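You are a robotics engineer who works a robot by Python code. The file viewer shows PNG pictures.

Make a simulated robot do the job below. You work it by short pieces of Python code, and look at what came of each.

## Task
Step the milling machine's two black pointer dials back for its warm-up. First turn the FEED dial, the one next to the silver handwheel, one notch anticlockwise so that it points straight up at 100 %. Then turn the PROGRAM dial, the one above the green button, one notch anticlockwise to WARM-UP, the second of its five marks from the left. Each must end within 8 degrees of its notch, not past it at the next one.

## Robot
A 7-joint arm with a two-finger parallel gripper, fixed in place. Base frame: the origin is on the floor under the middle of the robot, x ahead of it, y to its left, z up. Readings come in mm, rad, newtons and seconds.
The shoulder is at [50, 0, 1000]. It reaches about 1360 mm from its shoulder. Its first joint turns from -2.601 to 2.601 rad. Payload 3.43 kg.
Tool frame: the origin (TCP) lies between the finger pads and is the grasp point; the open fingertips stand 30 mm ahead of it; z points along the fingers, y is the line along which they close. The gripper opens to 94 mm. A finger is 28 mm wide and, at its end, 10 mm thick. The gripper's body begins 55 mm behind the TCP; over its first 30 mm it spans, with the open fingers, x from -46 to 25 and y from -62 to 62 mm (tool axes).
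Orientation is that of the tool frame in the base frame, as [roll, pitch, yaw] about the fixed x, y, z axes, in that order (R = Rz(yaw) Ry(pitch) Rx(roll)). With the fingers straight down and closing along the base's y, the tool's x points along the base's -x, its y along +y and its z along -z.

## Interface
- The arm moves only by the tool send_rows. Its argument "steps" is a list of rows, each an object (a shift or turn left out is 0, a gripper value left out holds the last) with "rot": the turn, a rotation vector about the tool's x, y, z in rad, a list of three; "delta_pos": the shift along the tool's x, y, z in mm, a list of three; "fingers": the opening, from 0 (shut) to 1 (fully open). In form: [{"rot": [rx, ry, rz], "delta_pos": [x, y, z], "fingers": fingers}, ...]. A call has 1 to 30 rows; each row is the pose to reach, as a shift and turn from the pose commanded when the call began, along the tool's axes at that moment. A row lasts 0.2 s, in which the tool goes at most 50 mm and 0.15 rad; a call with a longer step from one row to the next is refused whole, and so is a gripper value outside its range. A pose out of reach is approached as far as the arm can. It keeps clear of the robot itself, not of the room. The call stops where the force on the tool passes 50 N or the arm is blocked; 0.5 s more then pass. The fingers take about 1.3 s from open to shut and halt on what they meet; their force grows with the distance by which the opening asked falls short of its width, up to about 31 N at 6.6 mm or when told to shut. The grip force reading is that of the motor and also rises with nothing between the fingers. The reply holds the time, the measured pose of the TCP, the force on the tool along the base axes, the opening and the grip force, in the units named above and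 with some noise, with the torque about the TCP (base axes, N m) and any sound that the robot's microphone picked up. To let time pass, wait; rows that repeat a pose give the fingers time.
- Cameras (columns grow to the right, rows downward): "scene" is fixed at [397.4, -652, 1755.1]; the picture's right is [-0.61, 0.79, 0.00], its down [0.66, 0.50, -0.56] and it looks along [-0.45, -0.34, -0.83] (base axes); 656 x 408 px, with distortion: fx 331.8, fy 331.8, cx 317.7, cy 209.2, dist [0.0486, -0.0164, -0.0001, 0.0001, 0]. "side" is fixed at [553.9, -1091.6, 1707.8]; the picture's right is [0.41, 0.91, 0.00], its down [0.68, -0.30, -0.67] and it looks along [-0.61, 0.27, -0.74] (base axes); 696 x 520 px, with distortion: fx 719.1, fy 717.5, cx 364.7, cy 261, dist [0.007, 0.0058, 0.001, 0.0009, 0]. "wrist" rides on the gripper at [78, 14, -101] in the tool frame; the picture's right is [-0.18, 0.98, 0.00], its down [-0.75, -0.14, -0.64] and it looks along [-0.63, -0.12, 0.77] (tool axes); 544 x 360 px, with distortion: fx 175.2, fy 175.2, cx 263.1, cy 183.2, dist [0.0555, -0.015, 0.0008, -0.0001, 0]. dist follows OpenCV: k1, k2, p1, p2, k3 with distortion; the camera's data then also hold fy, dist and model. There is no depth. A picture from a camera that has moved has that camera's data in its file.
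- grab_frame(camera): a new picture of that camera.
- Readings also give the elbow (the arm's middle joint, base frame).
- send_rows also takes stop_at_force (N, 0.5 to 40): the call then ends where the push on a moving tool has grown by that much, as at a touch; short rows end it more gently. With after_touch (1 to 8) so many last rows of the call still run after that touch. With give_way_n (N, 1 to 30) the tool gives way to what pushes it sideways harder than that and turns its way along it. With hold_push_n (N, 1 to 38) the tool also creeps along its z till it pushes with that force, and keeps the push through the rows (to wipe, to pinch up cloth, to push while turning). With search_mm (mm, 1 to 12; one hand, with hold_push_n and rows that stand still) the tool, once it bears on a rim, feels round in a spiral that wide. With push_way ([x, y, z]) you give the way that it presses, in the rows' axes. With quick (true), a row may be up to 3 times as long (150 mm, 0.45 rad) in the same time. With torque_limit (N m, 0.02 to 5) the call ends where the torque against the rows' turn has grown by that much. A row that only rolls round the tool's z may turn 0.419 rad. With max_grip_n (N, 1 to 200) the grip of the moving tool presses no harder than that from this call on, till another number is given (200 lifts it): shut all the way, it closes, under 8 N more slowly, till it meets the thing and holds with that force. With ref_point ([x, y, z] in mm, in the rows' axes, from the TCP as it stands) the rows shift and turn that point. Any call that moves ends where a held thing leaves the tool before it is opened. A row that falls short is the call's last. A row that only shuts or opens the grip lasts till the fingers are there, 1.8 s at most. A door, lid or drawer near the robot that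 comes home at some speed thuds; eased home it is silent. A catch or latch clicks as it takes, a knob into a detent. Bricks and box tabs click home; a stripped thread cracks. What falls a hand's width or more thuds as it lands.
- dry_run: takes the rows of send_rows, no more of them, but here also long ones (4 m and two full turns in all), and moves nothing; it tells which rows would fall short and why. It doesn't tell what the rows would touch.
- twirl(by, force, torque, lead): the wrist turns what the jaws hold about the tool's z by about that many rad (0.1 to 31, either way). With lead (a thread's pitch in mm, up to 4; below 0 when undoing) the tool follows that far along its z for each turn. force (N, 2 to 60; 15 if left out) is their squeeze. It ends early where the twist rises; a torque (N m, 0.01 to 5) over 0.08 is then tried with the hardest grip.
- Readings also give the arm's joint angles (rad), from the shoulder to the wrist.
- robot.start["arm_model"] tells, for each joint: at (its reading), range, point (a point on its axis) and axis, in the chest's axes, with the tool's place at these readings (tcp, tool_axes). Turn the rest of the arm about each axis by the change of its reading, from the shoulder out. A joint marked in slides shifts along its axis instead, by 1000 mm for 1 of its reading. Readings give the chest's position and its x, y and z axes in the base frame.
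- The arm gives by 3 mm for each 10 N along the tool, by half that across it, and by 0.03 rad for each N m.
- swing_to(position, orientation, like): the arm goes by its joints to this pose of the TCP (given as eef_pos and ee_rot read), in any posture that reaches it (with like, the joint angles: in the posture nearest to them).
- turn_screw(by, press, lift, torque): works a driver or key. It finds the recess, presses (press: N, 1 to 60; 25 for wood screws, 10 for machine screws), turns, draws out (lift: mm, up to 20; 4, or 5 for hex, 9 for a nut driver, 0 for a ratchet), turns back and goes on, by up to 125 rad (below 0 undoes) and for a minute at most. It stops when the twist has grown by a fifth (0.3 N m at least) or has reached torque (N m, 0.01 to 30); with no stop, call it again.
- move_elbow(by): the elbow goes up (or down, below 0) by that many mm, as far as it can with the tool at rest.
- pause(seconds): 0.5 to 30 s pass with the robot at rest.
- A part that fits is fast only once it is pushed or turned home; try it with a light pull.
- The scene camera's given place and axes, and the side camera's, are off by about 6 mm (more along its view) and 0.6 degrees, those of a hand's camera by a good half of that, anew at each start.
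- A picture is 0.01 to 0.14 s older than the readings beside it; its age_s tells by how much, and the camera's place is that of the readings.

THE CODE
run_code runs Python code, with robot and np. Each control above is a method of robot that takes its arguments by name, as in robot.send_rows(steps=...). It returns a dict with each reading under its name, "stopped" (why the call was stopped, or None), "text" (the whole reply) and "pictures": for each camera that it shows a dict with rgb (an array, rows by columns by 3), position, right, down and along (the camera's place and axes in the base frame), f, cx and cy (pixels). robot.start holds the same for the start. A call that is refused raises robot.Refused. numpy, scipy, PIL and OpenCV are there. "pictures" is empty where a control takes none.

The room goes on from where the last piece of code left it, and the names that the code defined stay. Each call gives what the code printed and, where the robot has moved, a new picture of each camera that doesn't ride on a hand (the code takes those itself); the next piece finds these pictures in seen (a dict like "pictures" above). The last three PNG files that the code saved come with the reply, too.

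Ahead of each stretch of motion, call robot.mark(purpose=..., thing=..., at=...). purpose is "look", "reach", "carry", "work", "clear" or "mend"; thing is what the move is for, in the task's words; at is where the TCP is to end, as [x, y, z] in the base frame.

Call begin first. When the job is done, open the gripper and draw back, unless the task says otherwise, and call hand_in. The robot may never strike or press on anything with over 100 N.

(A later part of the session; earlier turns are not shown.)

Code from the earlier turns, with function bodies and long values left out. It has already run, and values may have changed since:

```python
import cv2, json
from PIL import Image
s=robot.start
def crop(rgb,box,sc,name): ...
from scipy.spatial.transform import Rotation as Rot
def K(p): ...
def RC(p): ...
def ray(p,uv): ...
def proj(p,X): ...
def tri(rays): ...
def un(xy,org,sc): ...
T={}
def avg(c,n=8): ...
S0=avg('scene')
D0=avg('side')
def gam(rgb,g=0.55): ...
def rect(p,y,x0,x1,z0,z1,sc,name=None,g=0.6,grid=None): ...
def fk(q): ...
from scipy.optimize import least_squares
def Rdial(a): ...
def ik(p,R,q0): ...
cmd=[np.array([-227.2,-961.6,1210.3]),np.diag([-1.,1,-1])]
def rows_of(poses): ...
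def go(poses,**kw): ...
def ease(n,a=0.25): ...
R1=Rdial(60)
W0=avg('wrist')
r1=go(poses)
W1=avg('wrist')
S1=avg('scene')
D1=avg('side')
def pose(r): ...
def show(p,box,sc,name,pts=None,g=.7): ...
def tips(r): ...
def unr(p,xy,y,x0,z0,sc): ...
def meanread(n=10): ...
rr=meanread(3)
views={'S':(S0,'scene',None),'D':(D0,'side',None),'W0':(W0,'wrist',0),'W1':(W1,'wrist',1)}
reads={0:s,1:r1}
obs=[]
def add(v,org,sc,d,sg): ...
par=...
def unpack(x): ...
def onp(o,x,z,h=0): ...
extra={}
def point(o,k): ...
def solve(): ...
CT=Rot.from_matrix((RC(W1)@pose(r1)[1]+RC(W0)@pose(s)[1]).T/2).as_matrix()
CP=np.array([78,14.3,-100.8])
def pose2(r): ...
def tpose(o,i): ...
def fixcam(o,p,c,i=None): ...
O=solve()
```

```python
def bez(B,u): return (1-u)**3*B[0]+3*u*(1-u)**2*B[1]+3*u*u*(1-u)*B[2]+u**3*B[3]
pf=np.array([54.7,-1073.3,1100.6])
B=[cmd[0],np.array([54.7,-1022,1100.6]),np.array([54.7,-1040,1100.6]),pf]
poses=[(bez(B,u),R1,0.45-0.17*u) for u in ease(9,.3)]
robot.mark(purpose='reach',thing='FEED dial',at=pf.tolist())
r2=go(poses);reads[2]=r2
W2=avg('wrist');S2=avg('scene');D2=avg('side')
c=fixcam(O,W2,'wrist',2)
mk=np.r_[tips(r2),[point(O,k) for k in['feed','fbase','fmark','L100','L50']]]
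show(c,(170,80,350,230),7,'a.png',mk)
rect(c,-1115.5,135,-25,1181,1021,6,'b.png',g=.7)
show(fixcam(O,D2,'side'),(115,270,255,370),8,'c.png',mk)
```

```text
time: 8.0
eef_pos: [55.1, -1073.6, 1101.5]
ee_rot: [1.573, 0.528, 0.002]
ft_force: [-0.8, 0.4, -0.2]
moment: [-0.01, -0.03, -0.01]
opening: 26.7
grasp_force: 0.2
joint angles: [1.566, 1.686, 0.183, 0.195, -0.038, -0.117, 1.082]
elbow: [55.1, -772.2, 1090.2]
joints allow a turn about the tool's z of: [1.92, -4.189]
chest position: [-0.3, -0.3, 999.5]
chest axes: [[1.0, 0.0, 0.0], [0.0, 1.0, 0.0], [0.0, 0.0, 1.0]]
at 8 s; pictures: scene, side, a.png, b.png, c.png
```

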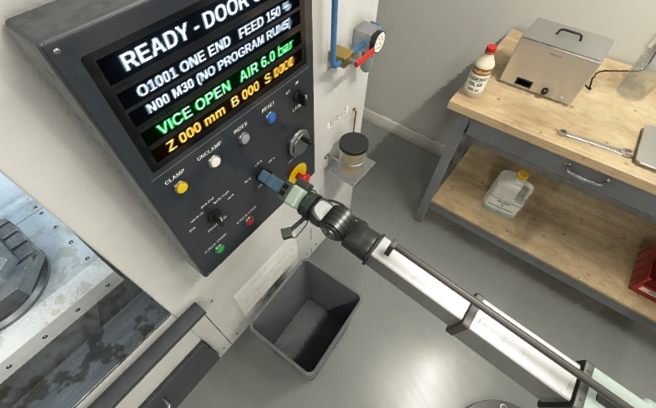

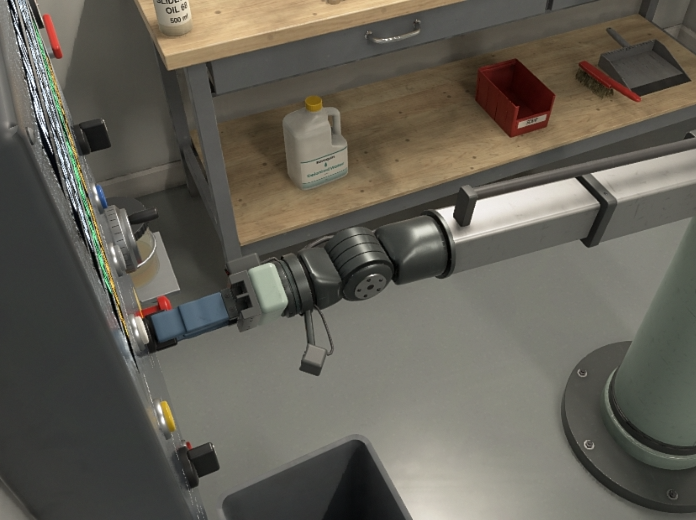

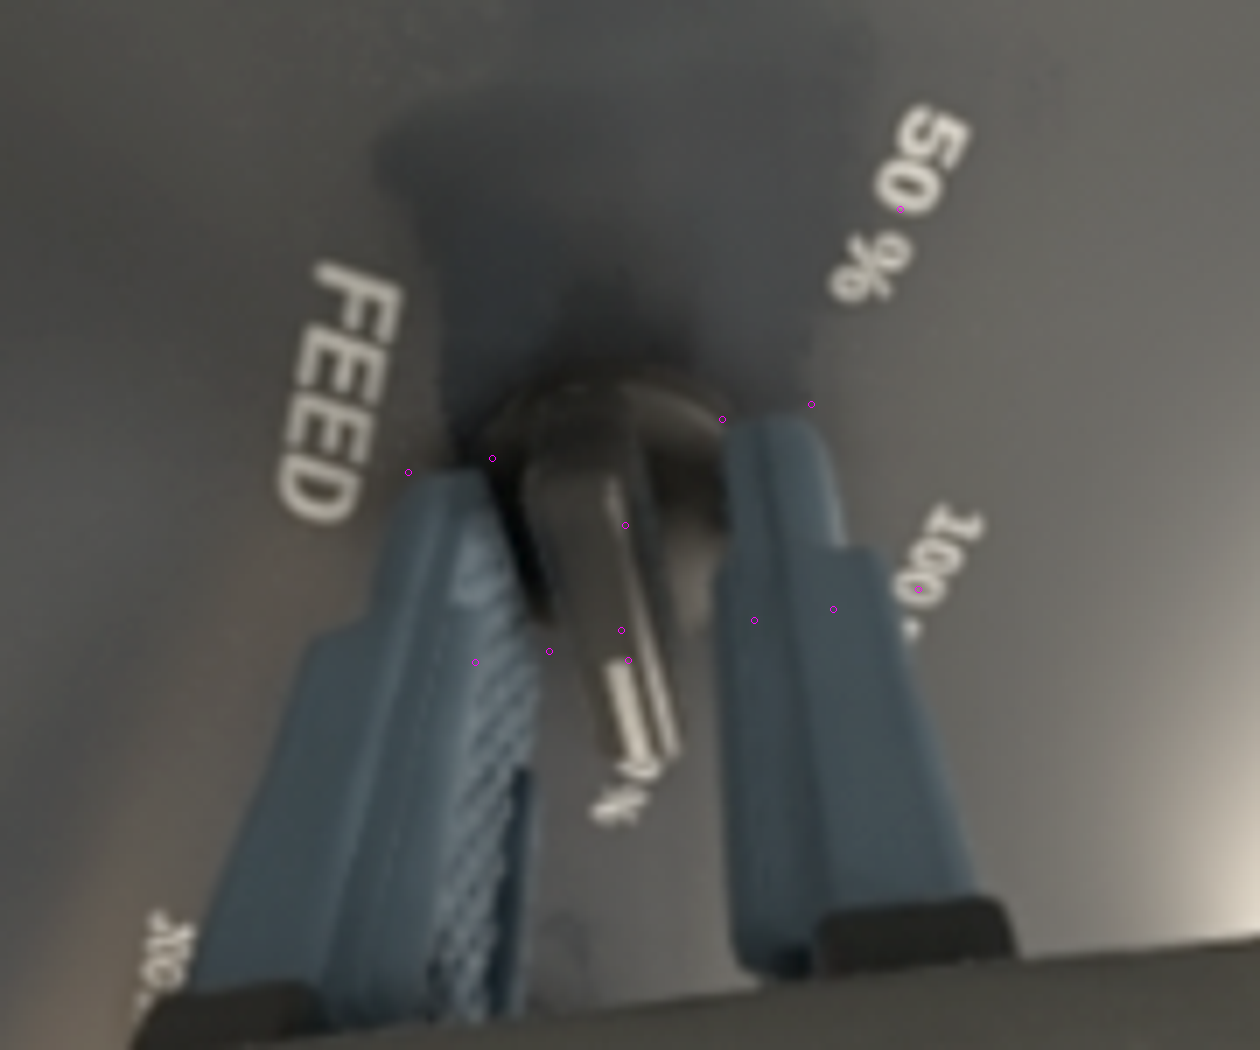

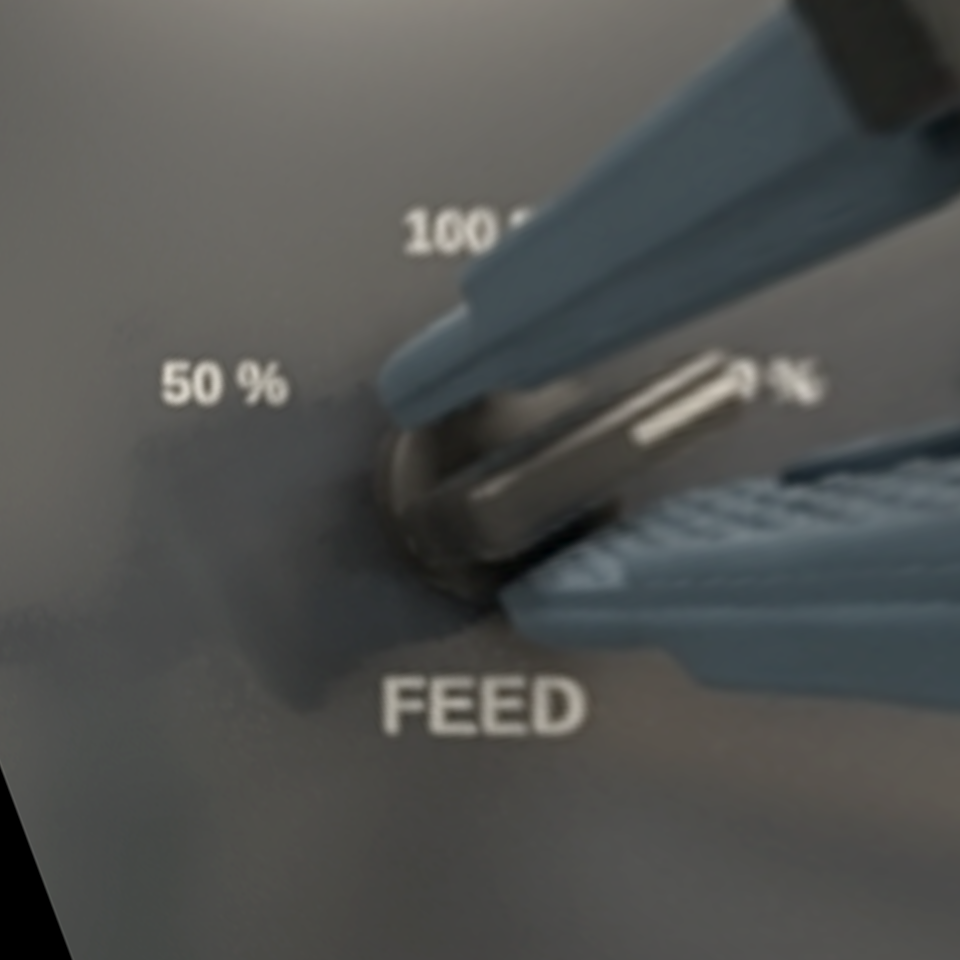

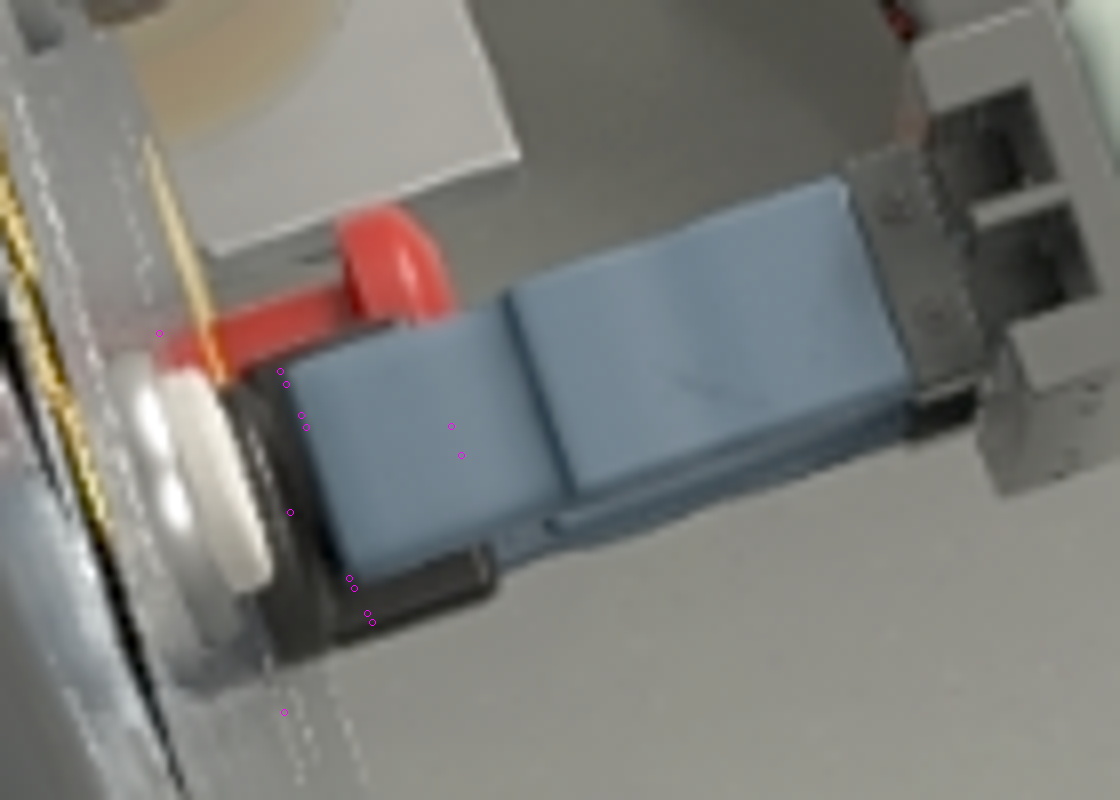

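```python
views['W2']=(W2,'wrist',2);par['p2']=par['p1']
add('W2',(170,80),7,{'fmark':(616,660),('f',2,1,-1,0):(483,467),('f',2,1,1,0):(724,426)},.5)
for k,xy in {'L50':(225,384),'LF':(485,706)}.items(): obs.append(('W2',k,unr(c,xy,-1115.5,135,1181,6),.5))
obs.append(('W1','LF',unr(W1,(536,746),-1120,230,1310,3),.6));par['LF']=([54,1065],[99,99])
O=solve();print(point(O,'feed'),point(O,'prog'),tpose(O,2)[0],O['LF'])
c=fixcam(O,W2,'wrist',2);F=point(O,'feed')
def rectm(c,y,x,z,half,sc,name,g=.6):
    im=rect(c,y,x+half,x-half,z+half,z-half,sc,g=g).copy();m=int(half*sc)
    cv2.drawMarker(im,(m,m),(255,0,255),cv2.MARKER_CROSS,20);cv2.circle(im,(m,m),int(18*sc),(255,0,255));Image.fromarray(im).save(name)
rectm(c,F[1],F[0],F[2],30,14,'a.png');rectm(fixcam(O,W1,'wrist',1),point(O,'fbase')[1],F[0],F[2],30,14,'b.png')
rectm(fixcam(O,D1,'side'),F[1],F[0],F[2],30,14,'c.png')
```

```text
scene [-7.519  1.814  0.318  0.004 -0.005 -0.005] +- [3.302 2.871 2.339 0.003 0.004 0.003]
side [-0.116 -5.069  1.485 -0.003  0.004  0.003] +- [2.613 2.379 2.455 0.003 0.003 0.003]
wrist [ 3.634 -2.239  3.458 -0.002  0.001 -0.004] +- [0.334 0.705 0.825 0.003 0.002 0.002]
fing [13.657 29.342  0.747] +- [0.18  0.672 0.195]
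scr [ 24.452 -64.455  21.488  39.254] +- [0.656 0.864 0.24  0.357]
pan [-1115.585    -0.003] +- [0.825 0.003]
but [   7.324 1245.181] +- [0.495 0.784]
dial [  29.623 1100.244    7.279   60.07     3.961] +- [0.61  0.543 1.629 0.997 0.64 ]
p0 [ 0.037 -0.122 -0.064  0.     0.     0.   ] +- [0.487 0.476 0.481 0.002 0.002 0.002]
p1 [-0.226  0.172 -0.323 -0.    -0.    -0.001] +- [0.407 0.447 0.403 0.002 0.002 0.002]
feed [54.156] +- [0.637]
prog [214.555] +- [0.947]
estop [  -80.101 -1084.159   972.081] +- [1.081 1.011 1.148]
disc [  -82.111 -1116.272   970.505] +- [2.121 2.239 1.815]
white [164.533] +- [0.871]
grey [79.442] +- [0.839]
blue [-5.677] +- [0.903]
yellow [249.893] +- [1.112]
p2 [ 0.173 -0.028  0.373 -0.    -0.     0.   ] +- [0.424 0.469 0.403 0.002 0.002 0.002]
res W0 ('f', 0, -1, -1, 0) [0.967 0.104]
cost 21.349800467116534 78
[   54.245 -1085.975  1100.244] [  214.644 -1086.459  1100.244] [   54.819 -1072.943  1101.448] [  54.363 1063.916]
at 8 s; pictures: a.png, b.png, c.png
```

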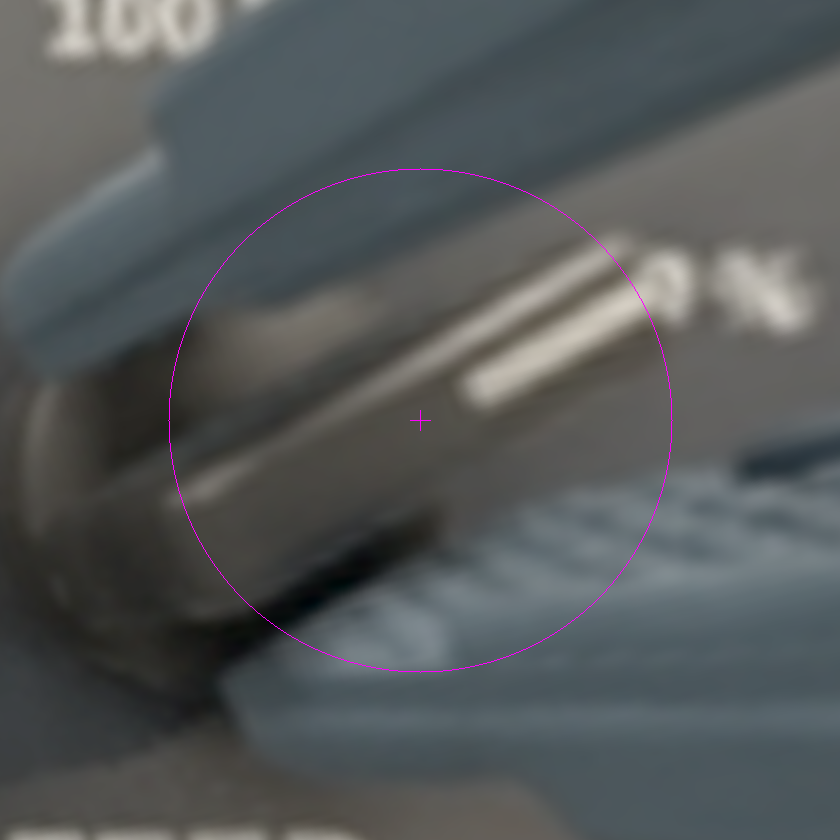

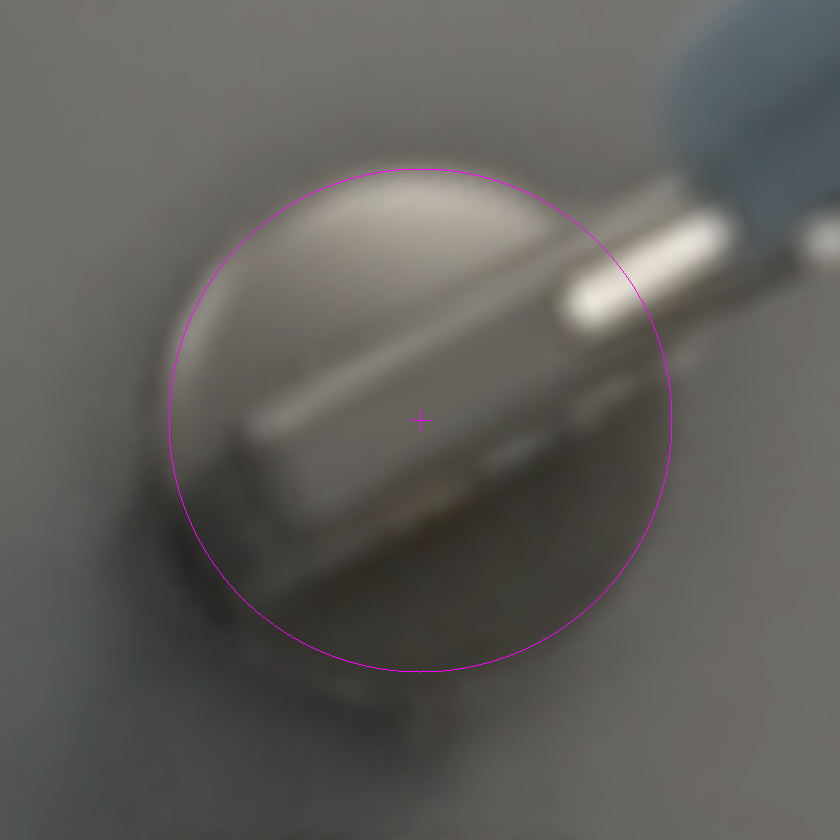

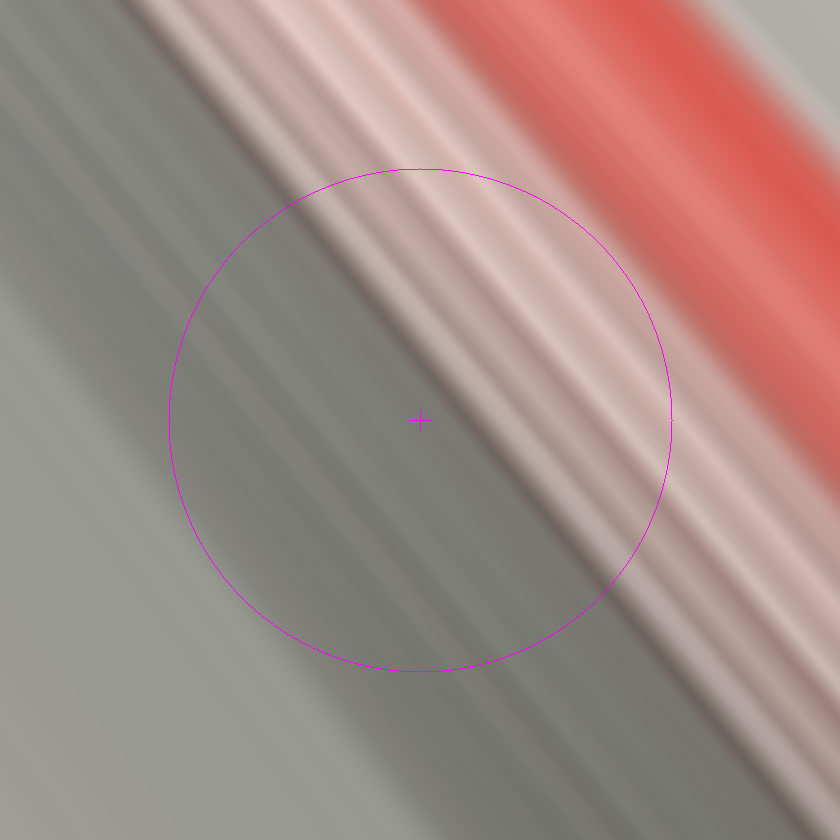

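```python
pf=np.array([54.2,-1073.3,1099.7])
robot.mark(purpose='reach',thing='FEED dial',at=pf.tolist())
r3=go([(pf,R1,0.0)],max_grip_n=22)
W3=avg('wrist',3);reads[3]=r3
show(fixcam(O,W3,'wrist',3),(170,80,350,230),6,'a.png')
```

```text
time: 9.0
eef_pos: [54.6, -1073.0, 1100.9]
ee_rot: [1.571, 0.527, 0.002]
ft_force: [0.4, -0.6, 0.1]
moment: [-0.03, 0.05, 0.08]
opening: 10.9
grasp_force: 21.4
joint angles: [1.566, 1.686, 0.183, 0.195, -0.035, -0.115, 1.077]
elbow: [53.1, -772.8, 1087.2]
joints allow a turn about the tool's z of: [1.92, -4.189]
chest position: [-0.3, -0.3, 999.5]
chest axes: [[1.0, 0.0, 0.0], [0.0, 1.0, 0.0], [0.0, 0.0, 1.0]]
at 9 s; pictures: scene, side, a.png
```

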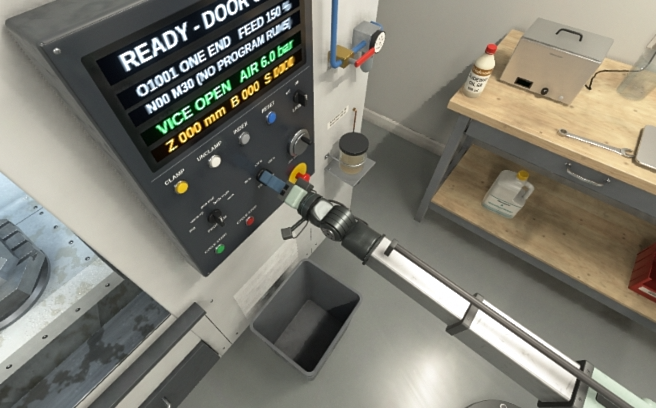

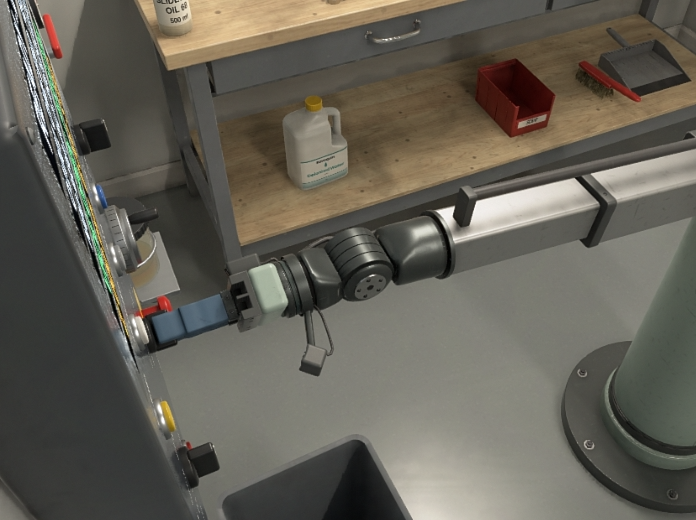

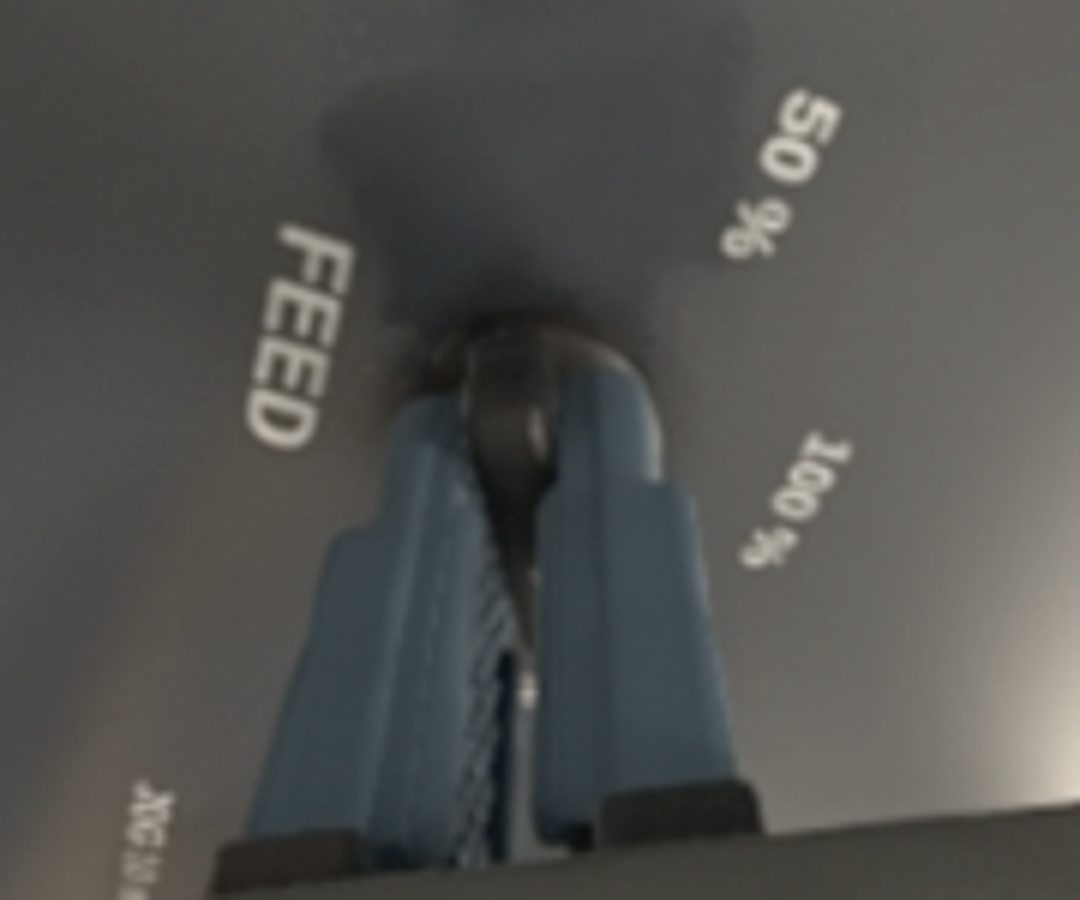

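```python
robot.mark(purpose='work',thing='FEED dial',at=pf.tolist())
r4=go([(pf,Rdial(60-60*u),None) for u in ease(11,.25)],torque_limit=0.8)
W4=avg('wrist',4);S4=avg('scene',4);reads[4]=r4
rectm(fixcam(O,W4,'wrist',4),-1108,F[0],F[2],70,7,'a.png')
show(S4,(90,0,350,260),4,'b.png',g=.9)
```

```text
time: 11.5
eef_pos: [54.9, -1073.0, 1101.0]
ee_rot: [0.969, 1.568, -0.601]
ft_force: [2.2, 0.2, 3.1]
moment: [-0.08, 0.02, 0.08]
opening: 10.9
grasp_force: 18.8
joint angles: [1.566, 1.684, 0.185, 0.195, -0.037, -0.113, 0.038]
elbow: [53.1, -772.8, 1087.2]
joints allow a turn about the tool's z of: [2.967, -3.142]
chest position: [-0.2, -0.2, 999.5]
chest axes: [[1.0, 0.0, -0.0001], [0.0, 1.0, -0.0001], [0.0001, 0.0001, 1.0]]
heard: click
at 11 s; pictures: scene, side, a.png, b.png
```

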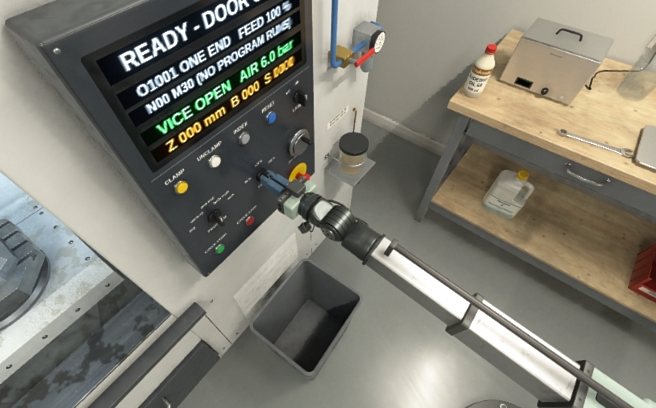

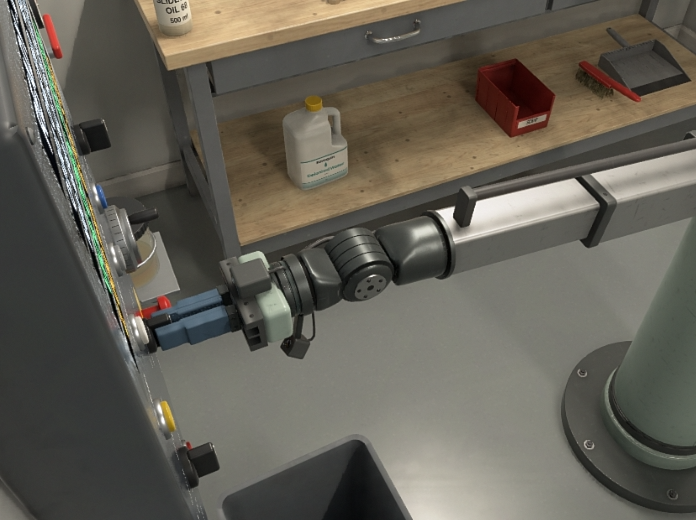

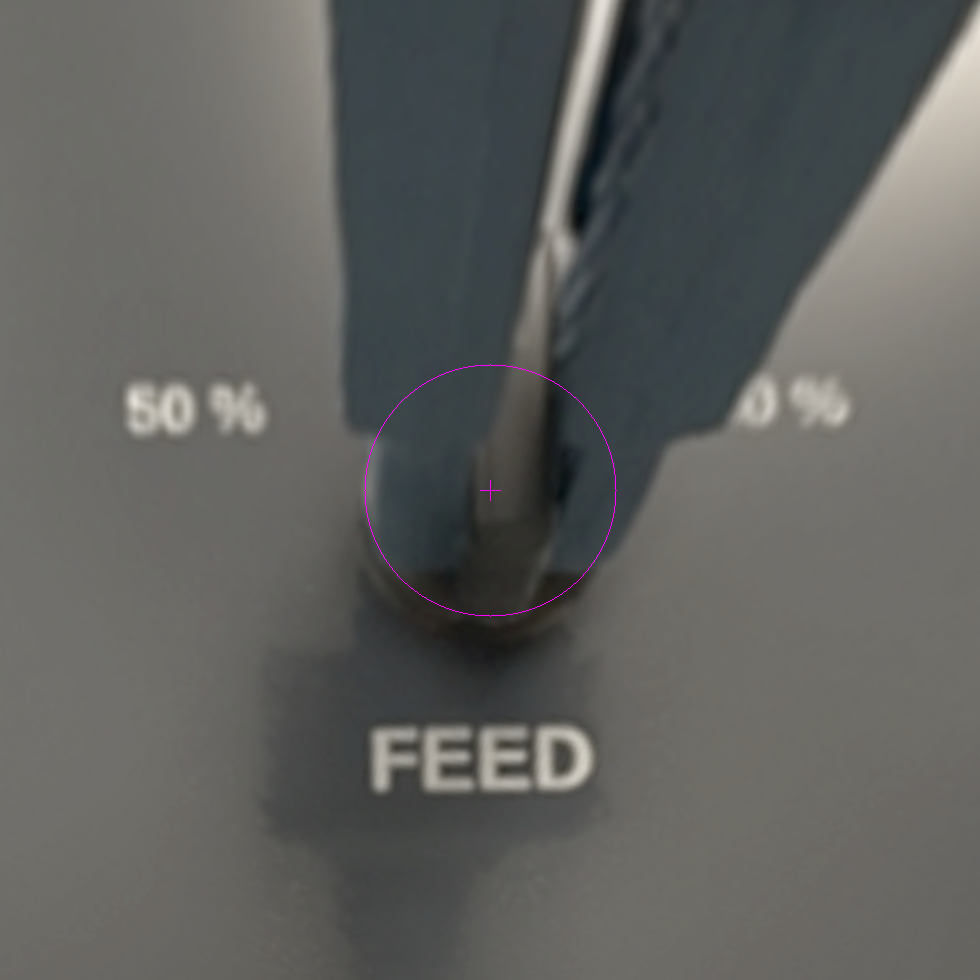

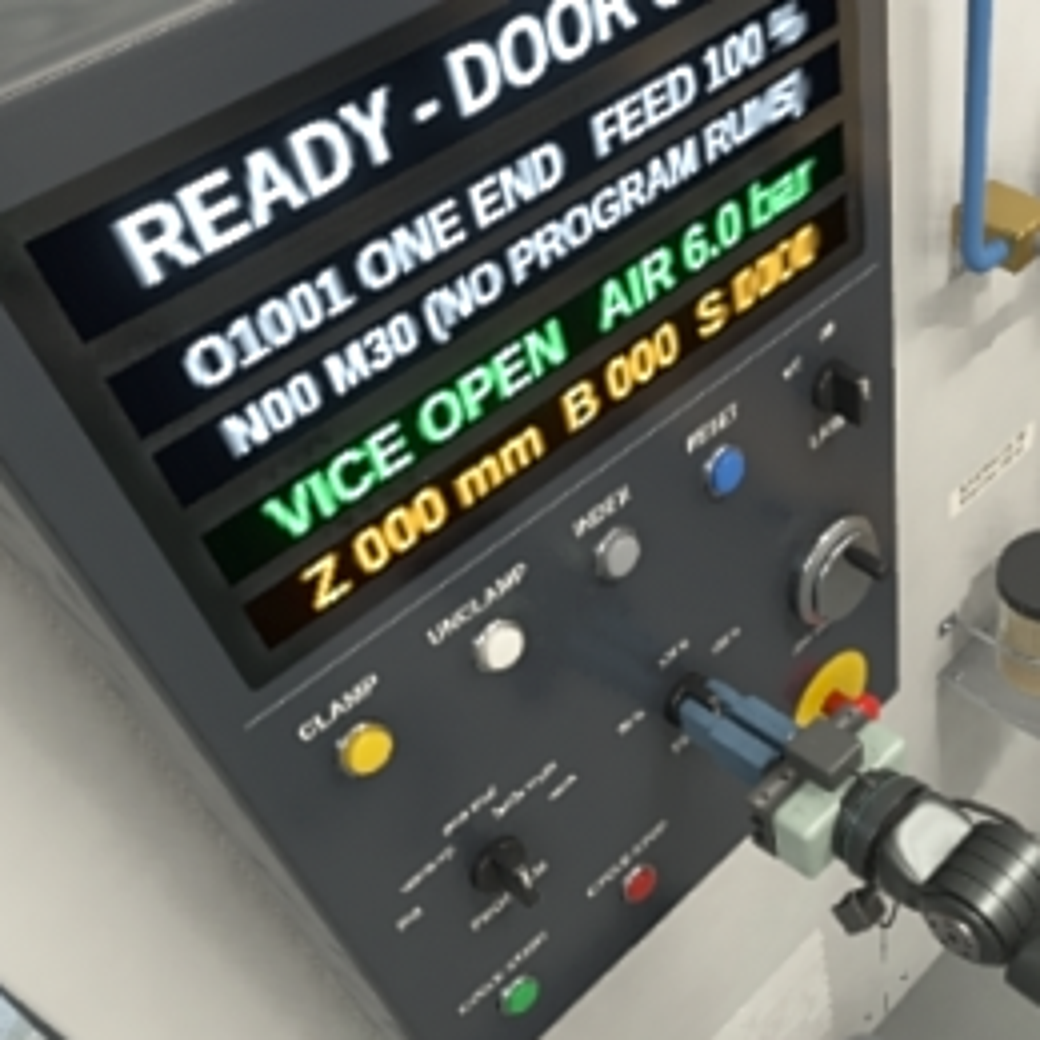

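```python
R0=Rdial(0)
pa=np.array([55,-1044,1099.9]);pb=np.array([214.6,-1040,1099.9])
robot.mark(purpose='clear',thing='FEED dial',at=pa.tolist())
r=go([(pf,R0,0.32)]+[(pf+(pa-pf)*u,R0,0.32) for u in (0.25,0.65,1)])
assert r['stopped'] is None
reads[5]=r;W5=avg('wrist',4)
B=[pa,np.array([75,-1018,1099.9]),np.array([195,-1018,1099.9]),pb]
poses=[(bez(B,u),R0,0.32) for u in ease(10,.2)]
d=robot.dry_run(steps=rows_of(poses))['text'];print(d)
if 'every row' in d:
    robot.mark(purpose='reach',thing='PROGRAM dial',at=pb.tolist())
    r6=go(poses);reads[6]=r6;W6=avg('wrist')
    G=point(O,'prog')
    rectm(fixcam(O,W5,'wrist',5),F[1],F[0],F[2],45,10,'a.png')
    rectm(fixcam(O,W6,'wrist',6),G[1],G[0],G[2],45,10,'b.png')
    rectm(fixcam(O,W6,'wrist',6),-1116,G[0],G[2],90,6,'c.png')
```

```text
time: 13.0
eef_pos: [55.7, -1044.0, 1099.6]
ee_rot: [0.663, 1.568, -0.906]
ft_force: [0.0, 0.5, 0.2]
moment: [-0.04, -0.02, -0.03]
opening: 30.0
grasp_force: 0.1
joint angles: [1.564, 1.688, 0.169, 0.18, -0.045, -0.117, 0.045]
elbow: [55.1, -743.6, 1087.4]
joints allow a turn about the tool's z of: [2.967, -3.142]
chest position: [-0.3, -0.3, 999.5]
chest axes: [[1.0, 0.0, 0.0], [0.0, 1.0, 0.0], [0.0, 0.0, 1.0]]
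every row is in reach
time: 15.3
eef_pos: [215.0, -1041.8, 1098.6]
ee_rot: [3.075, 1.57, 1.506]
ft_force: [0.7, 0.3, 0.1]
moment: [-0.04, 0.03, -0.01]
opening: 30.0
grasp_force: 0.0
joint angles: [1.377, 1.686, 0.176, 0.187, -1.038, -0.223, 1.028]
elbow: [194.7, -743.4, 1087.8]
joints allow a turn about the tool's z of: [1.92, -4.014]
chest position: [-0.3, -0.3, 999.5]
chest axes: [[1.0, 0.0, 0.0], [0.0, 1.0, 0.0], [0.0, 0.0, 1.0]]
at 15 s; pictures: scene, side, a.png, b.png, c.png
```

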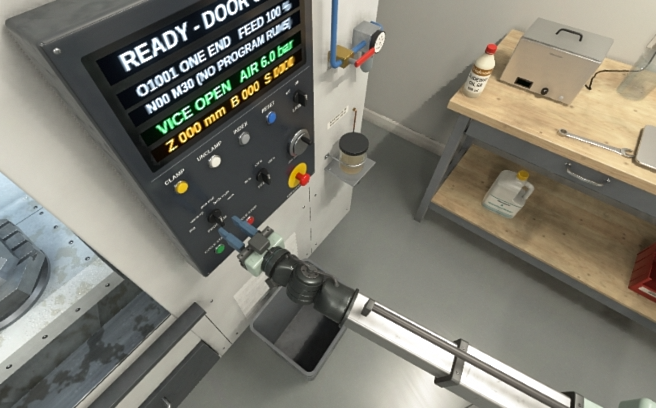

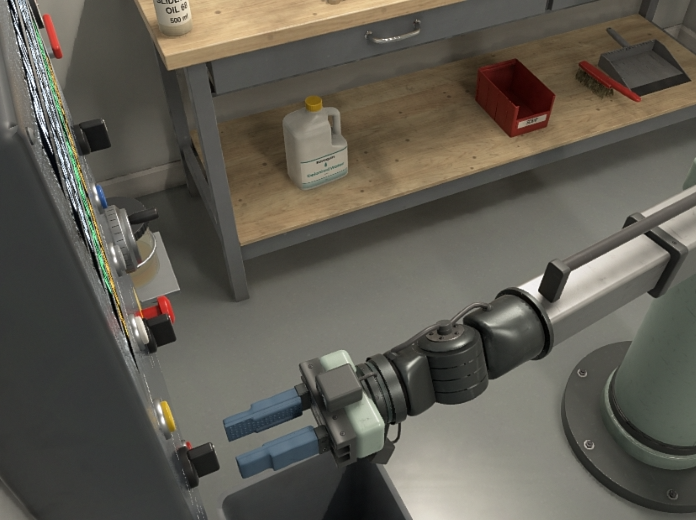

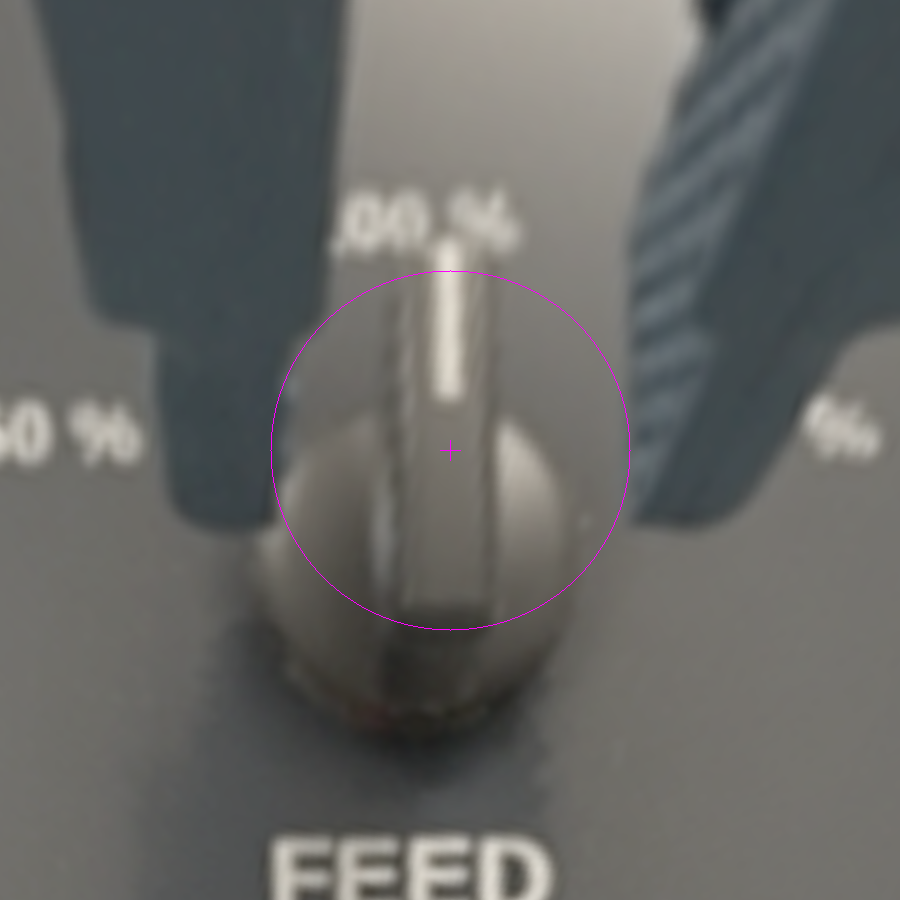

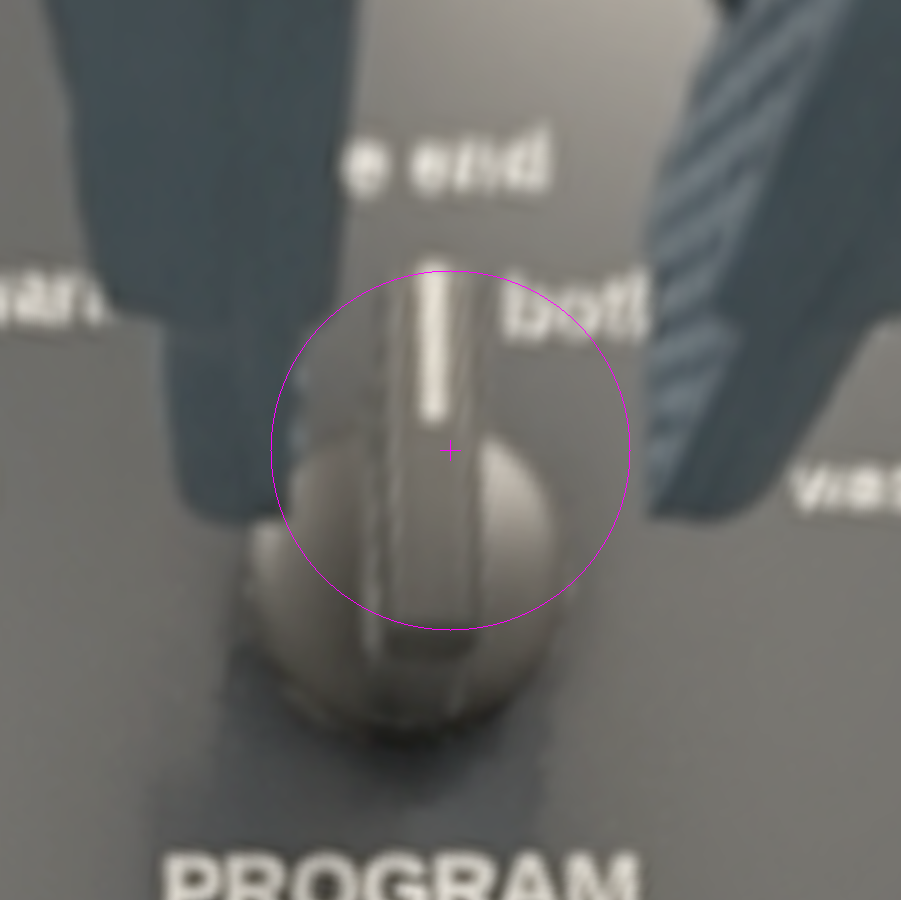

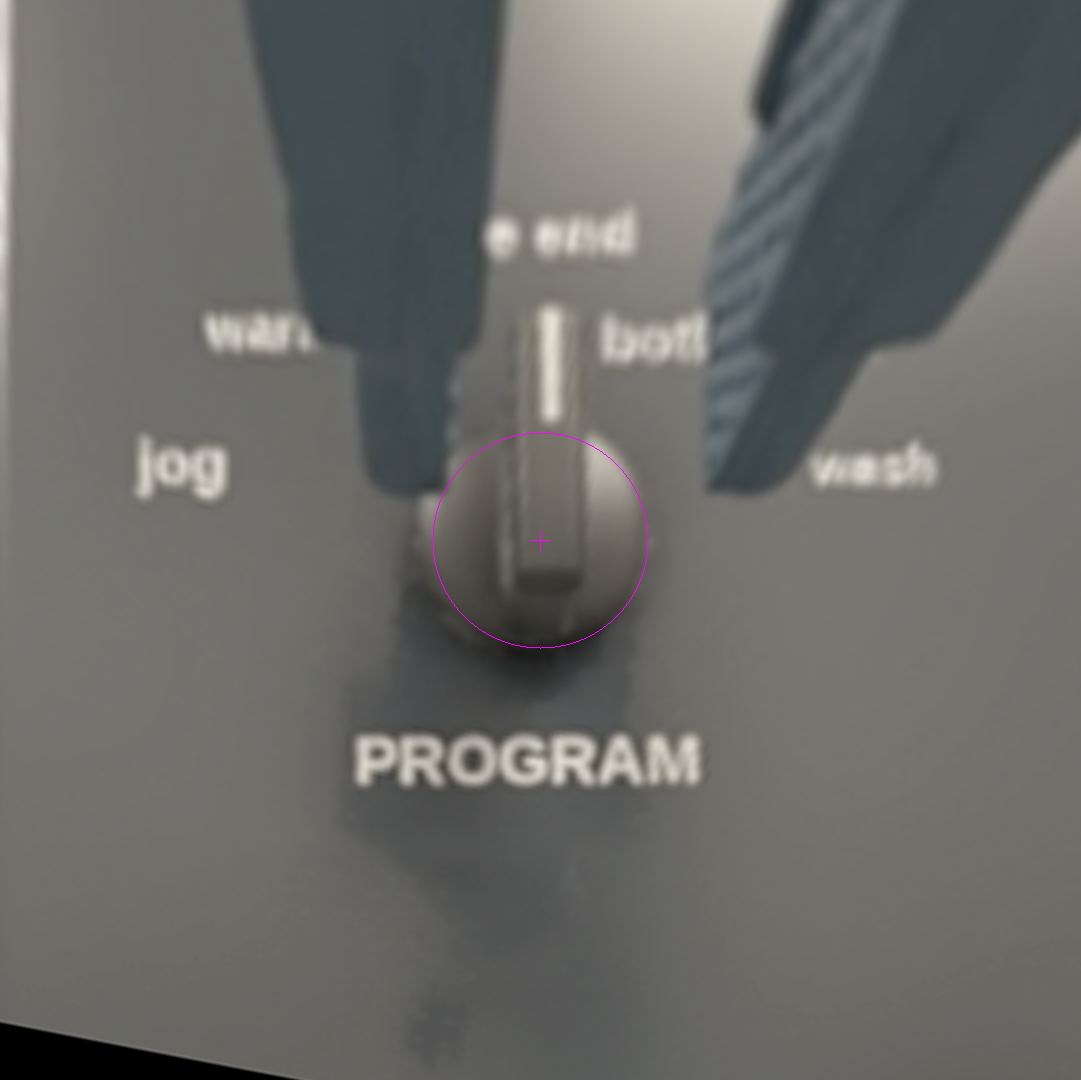

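```python
pg=np.array([215.9,-1073.5,1099.8])
robot.mark(purpose='reach',thing='PROGRAM dial',at=pg.tolist())
r7=go([(pb+(pg-pb)*u,R0,0.32-0.06*u) for u in ease(5,.3)]+[(pg,R0,0.0)],max_grip_n=22)
reads[7]=r7;W7=avg('wrist',4)
rectm(fixcam(O,W7,'wrist',7),-1108.5,216.3,1100,70,7,'a.png')
show(avg('side',3),(160,400,300,500),7,'b.png')
rectm(fixcam(O,S0,'scene'),-1116,216.3,1100,90,5,'c.png')
```

```text
time: 18.2
eef_pos: [215.0, -1072.5, 1101.0]
ee_rot: [-2.487, 1.57, 2.229]
ft_force: [-3.5, 1.1, 0.5]
moment: [-0.14, 0.02, 0.02]
opening: 10.9
grasp_force: 18.2
joint angles: [1.384, 1.682, 0.192, 0.202, -1.038, -0.22, 1.028]
elbow: [196.9, -776.0, 1090.0]
joints allow a turn about the tool's z of: [1.92, -4.014]
chest position: [-0.4, -0.3, 999.5]
chest axes: [[1.0, 0.0, 0.0001], [0.0, 1.0, 0.0], [-0.0001, 0.0, 1.0]]
at 18 s; pictures: scene, side, a.png, b.png, c.png
```

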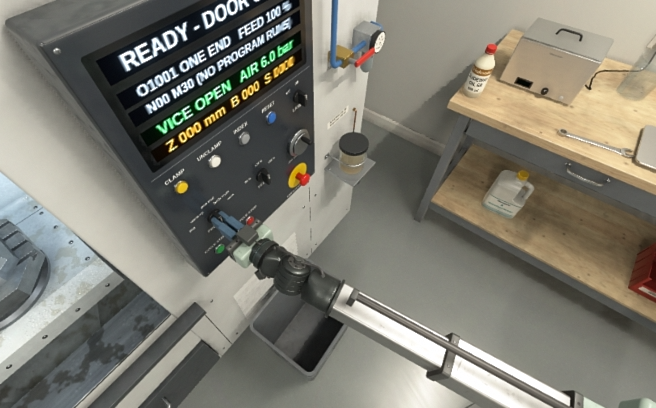

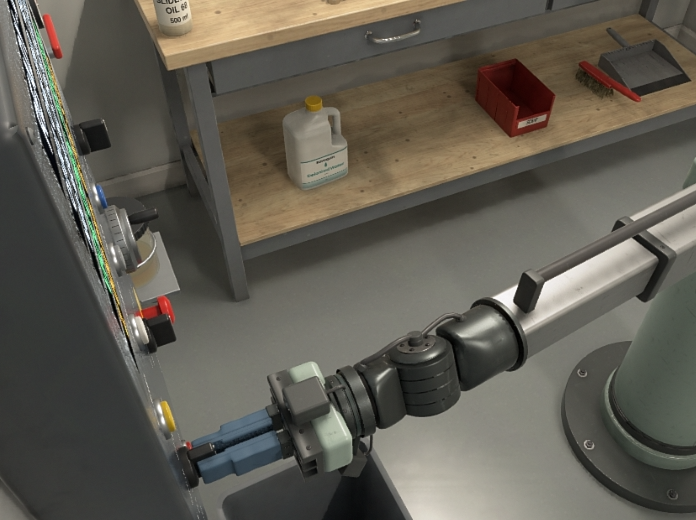

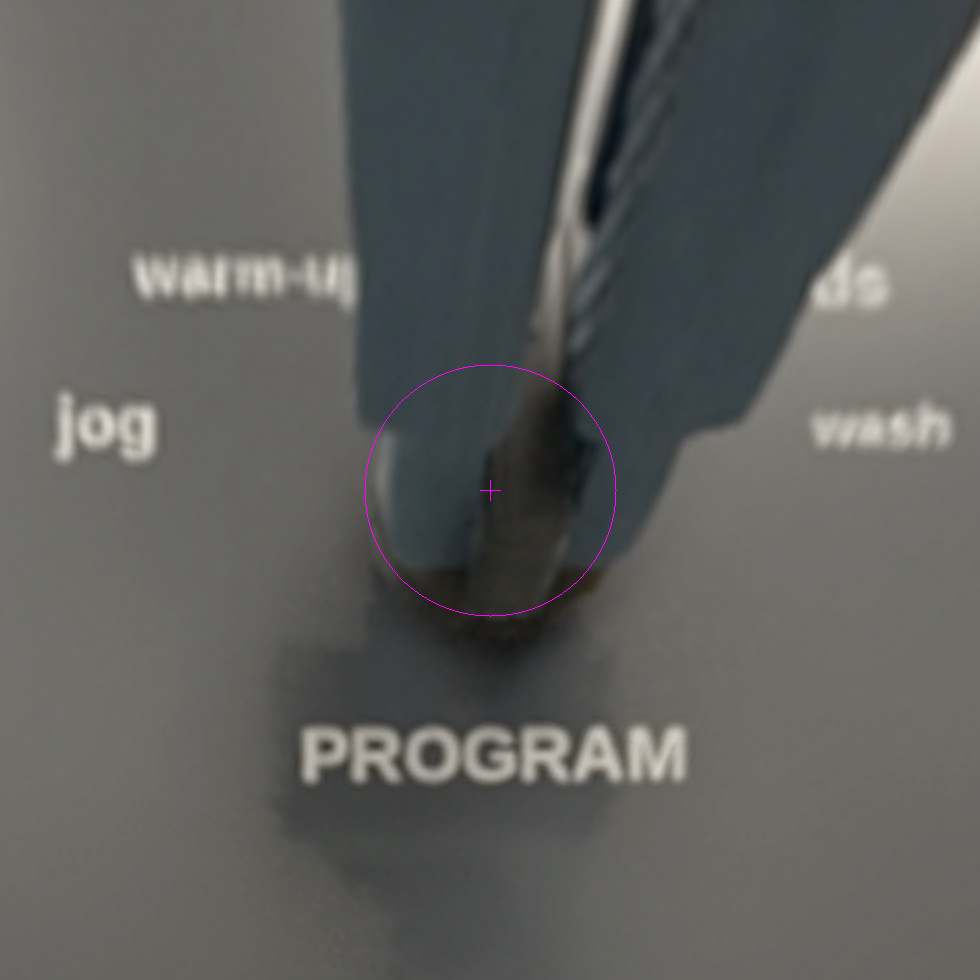

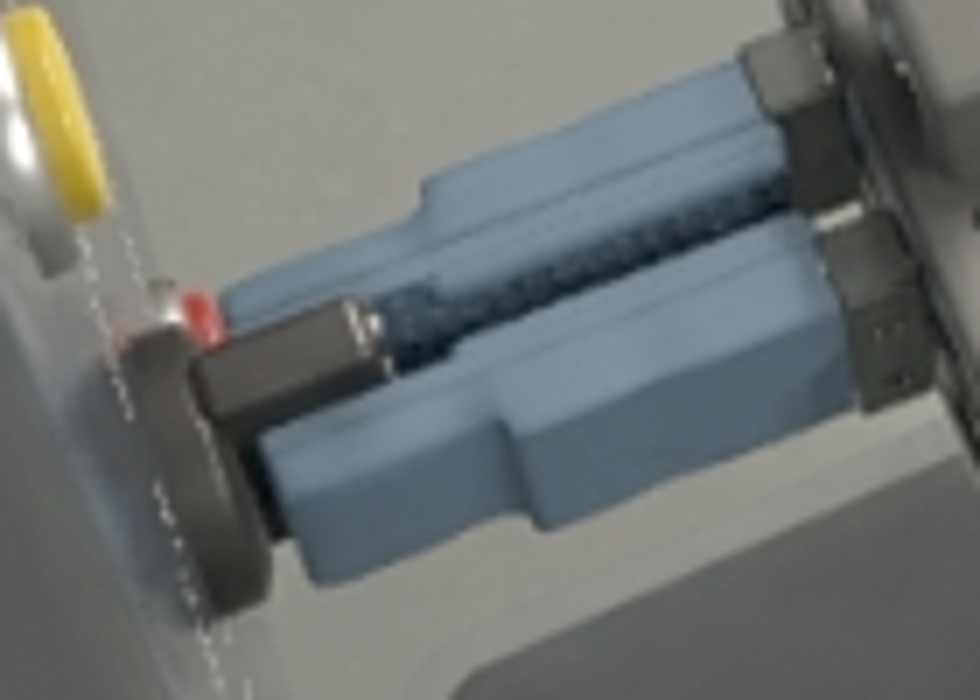

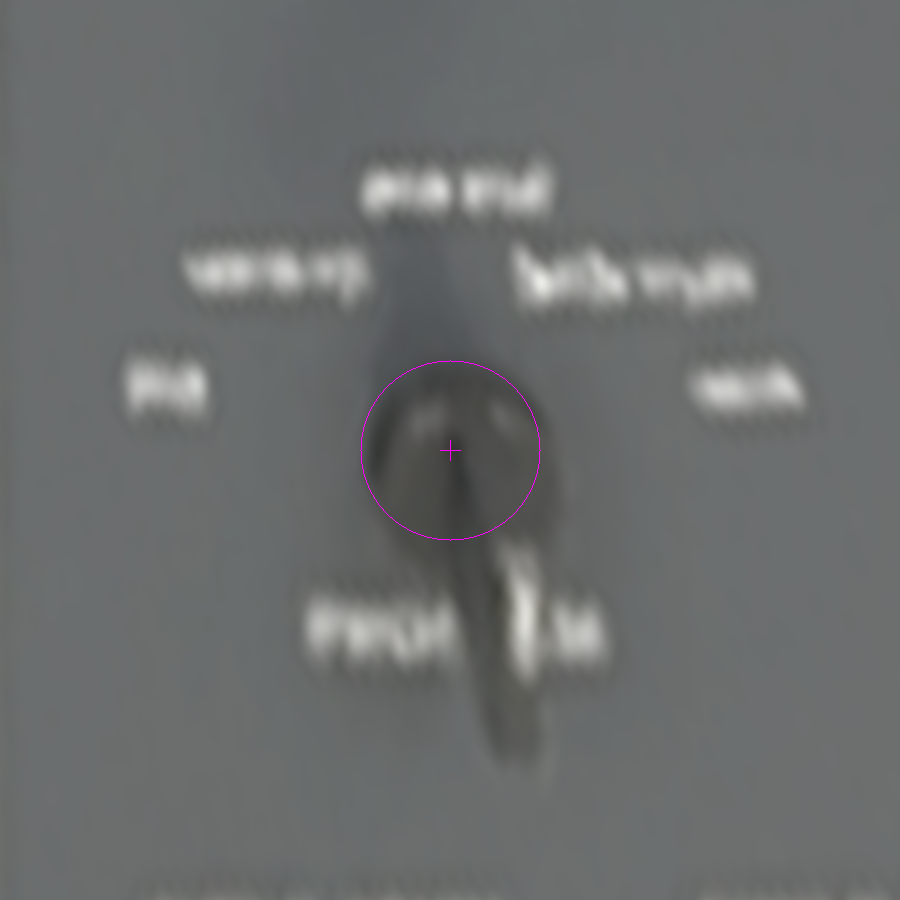

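```python
pg=np.array([215.3,-1073.4,1100.0])
robot.mark(purpose='work',thing='PROGRAM dial',at=pg.tolist())
r8=go([(pg,Rdial(-36*u),None) for u in ease(8,.25)],torque_limit=0.8)
W8=avg('wrist',4);S8=avg('scene',4);reads[8]=r8
rectm(fixcam(O,W8,'wrist',8),-1108.5,215.5,1100,70,7,'a.png')
show(S8,(90,0,350,260),4,'b.png',g=.9)
```

```text
time: 20.1
eef_pos: [215.0, -1072.5, 1100.9]
ee_rot: [-1.572, 0.94, 3.138]
ft_force: [-1.7, 3.4, -0.2]
moment: [0.02, -0.01, 0.02]
opening: 10.9
grasp_force: 18.5
joint angles: [1.384, 1.682, 0.192, 0.202, -1.037, -0.218, 0.396]
elbow: [196.9, -776.0, 1090.0]
joints allow a turn about the tool's z of: [2.618, -3.316]
chest position: [-0.4, -0.2, 999.5]
chest axes: [[1.0, 0.0, 0.0001], [0.0, 1.0, -0.0001], [-0.0001, 0.0001, 1.0]]
heard: click
at 20 s; pictures: scene, side, a.png, b.png
```

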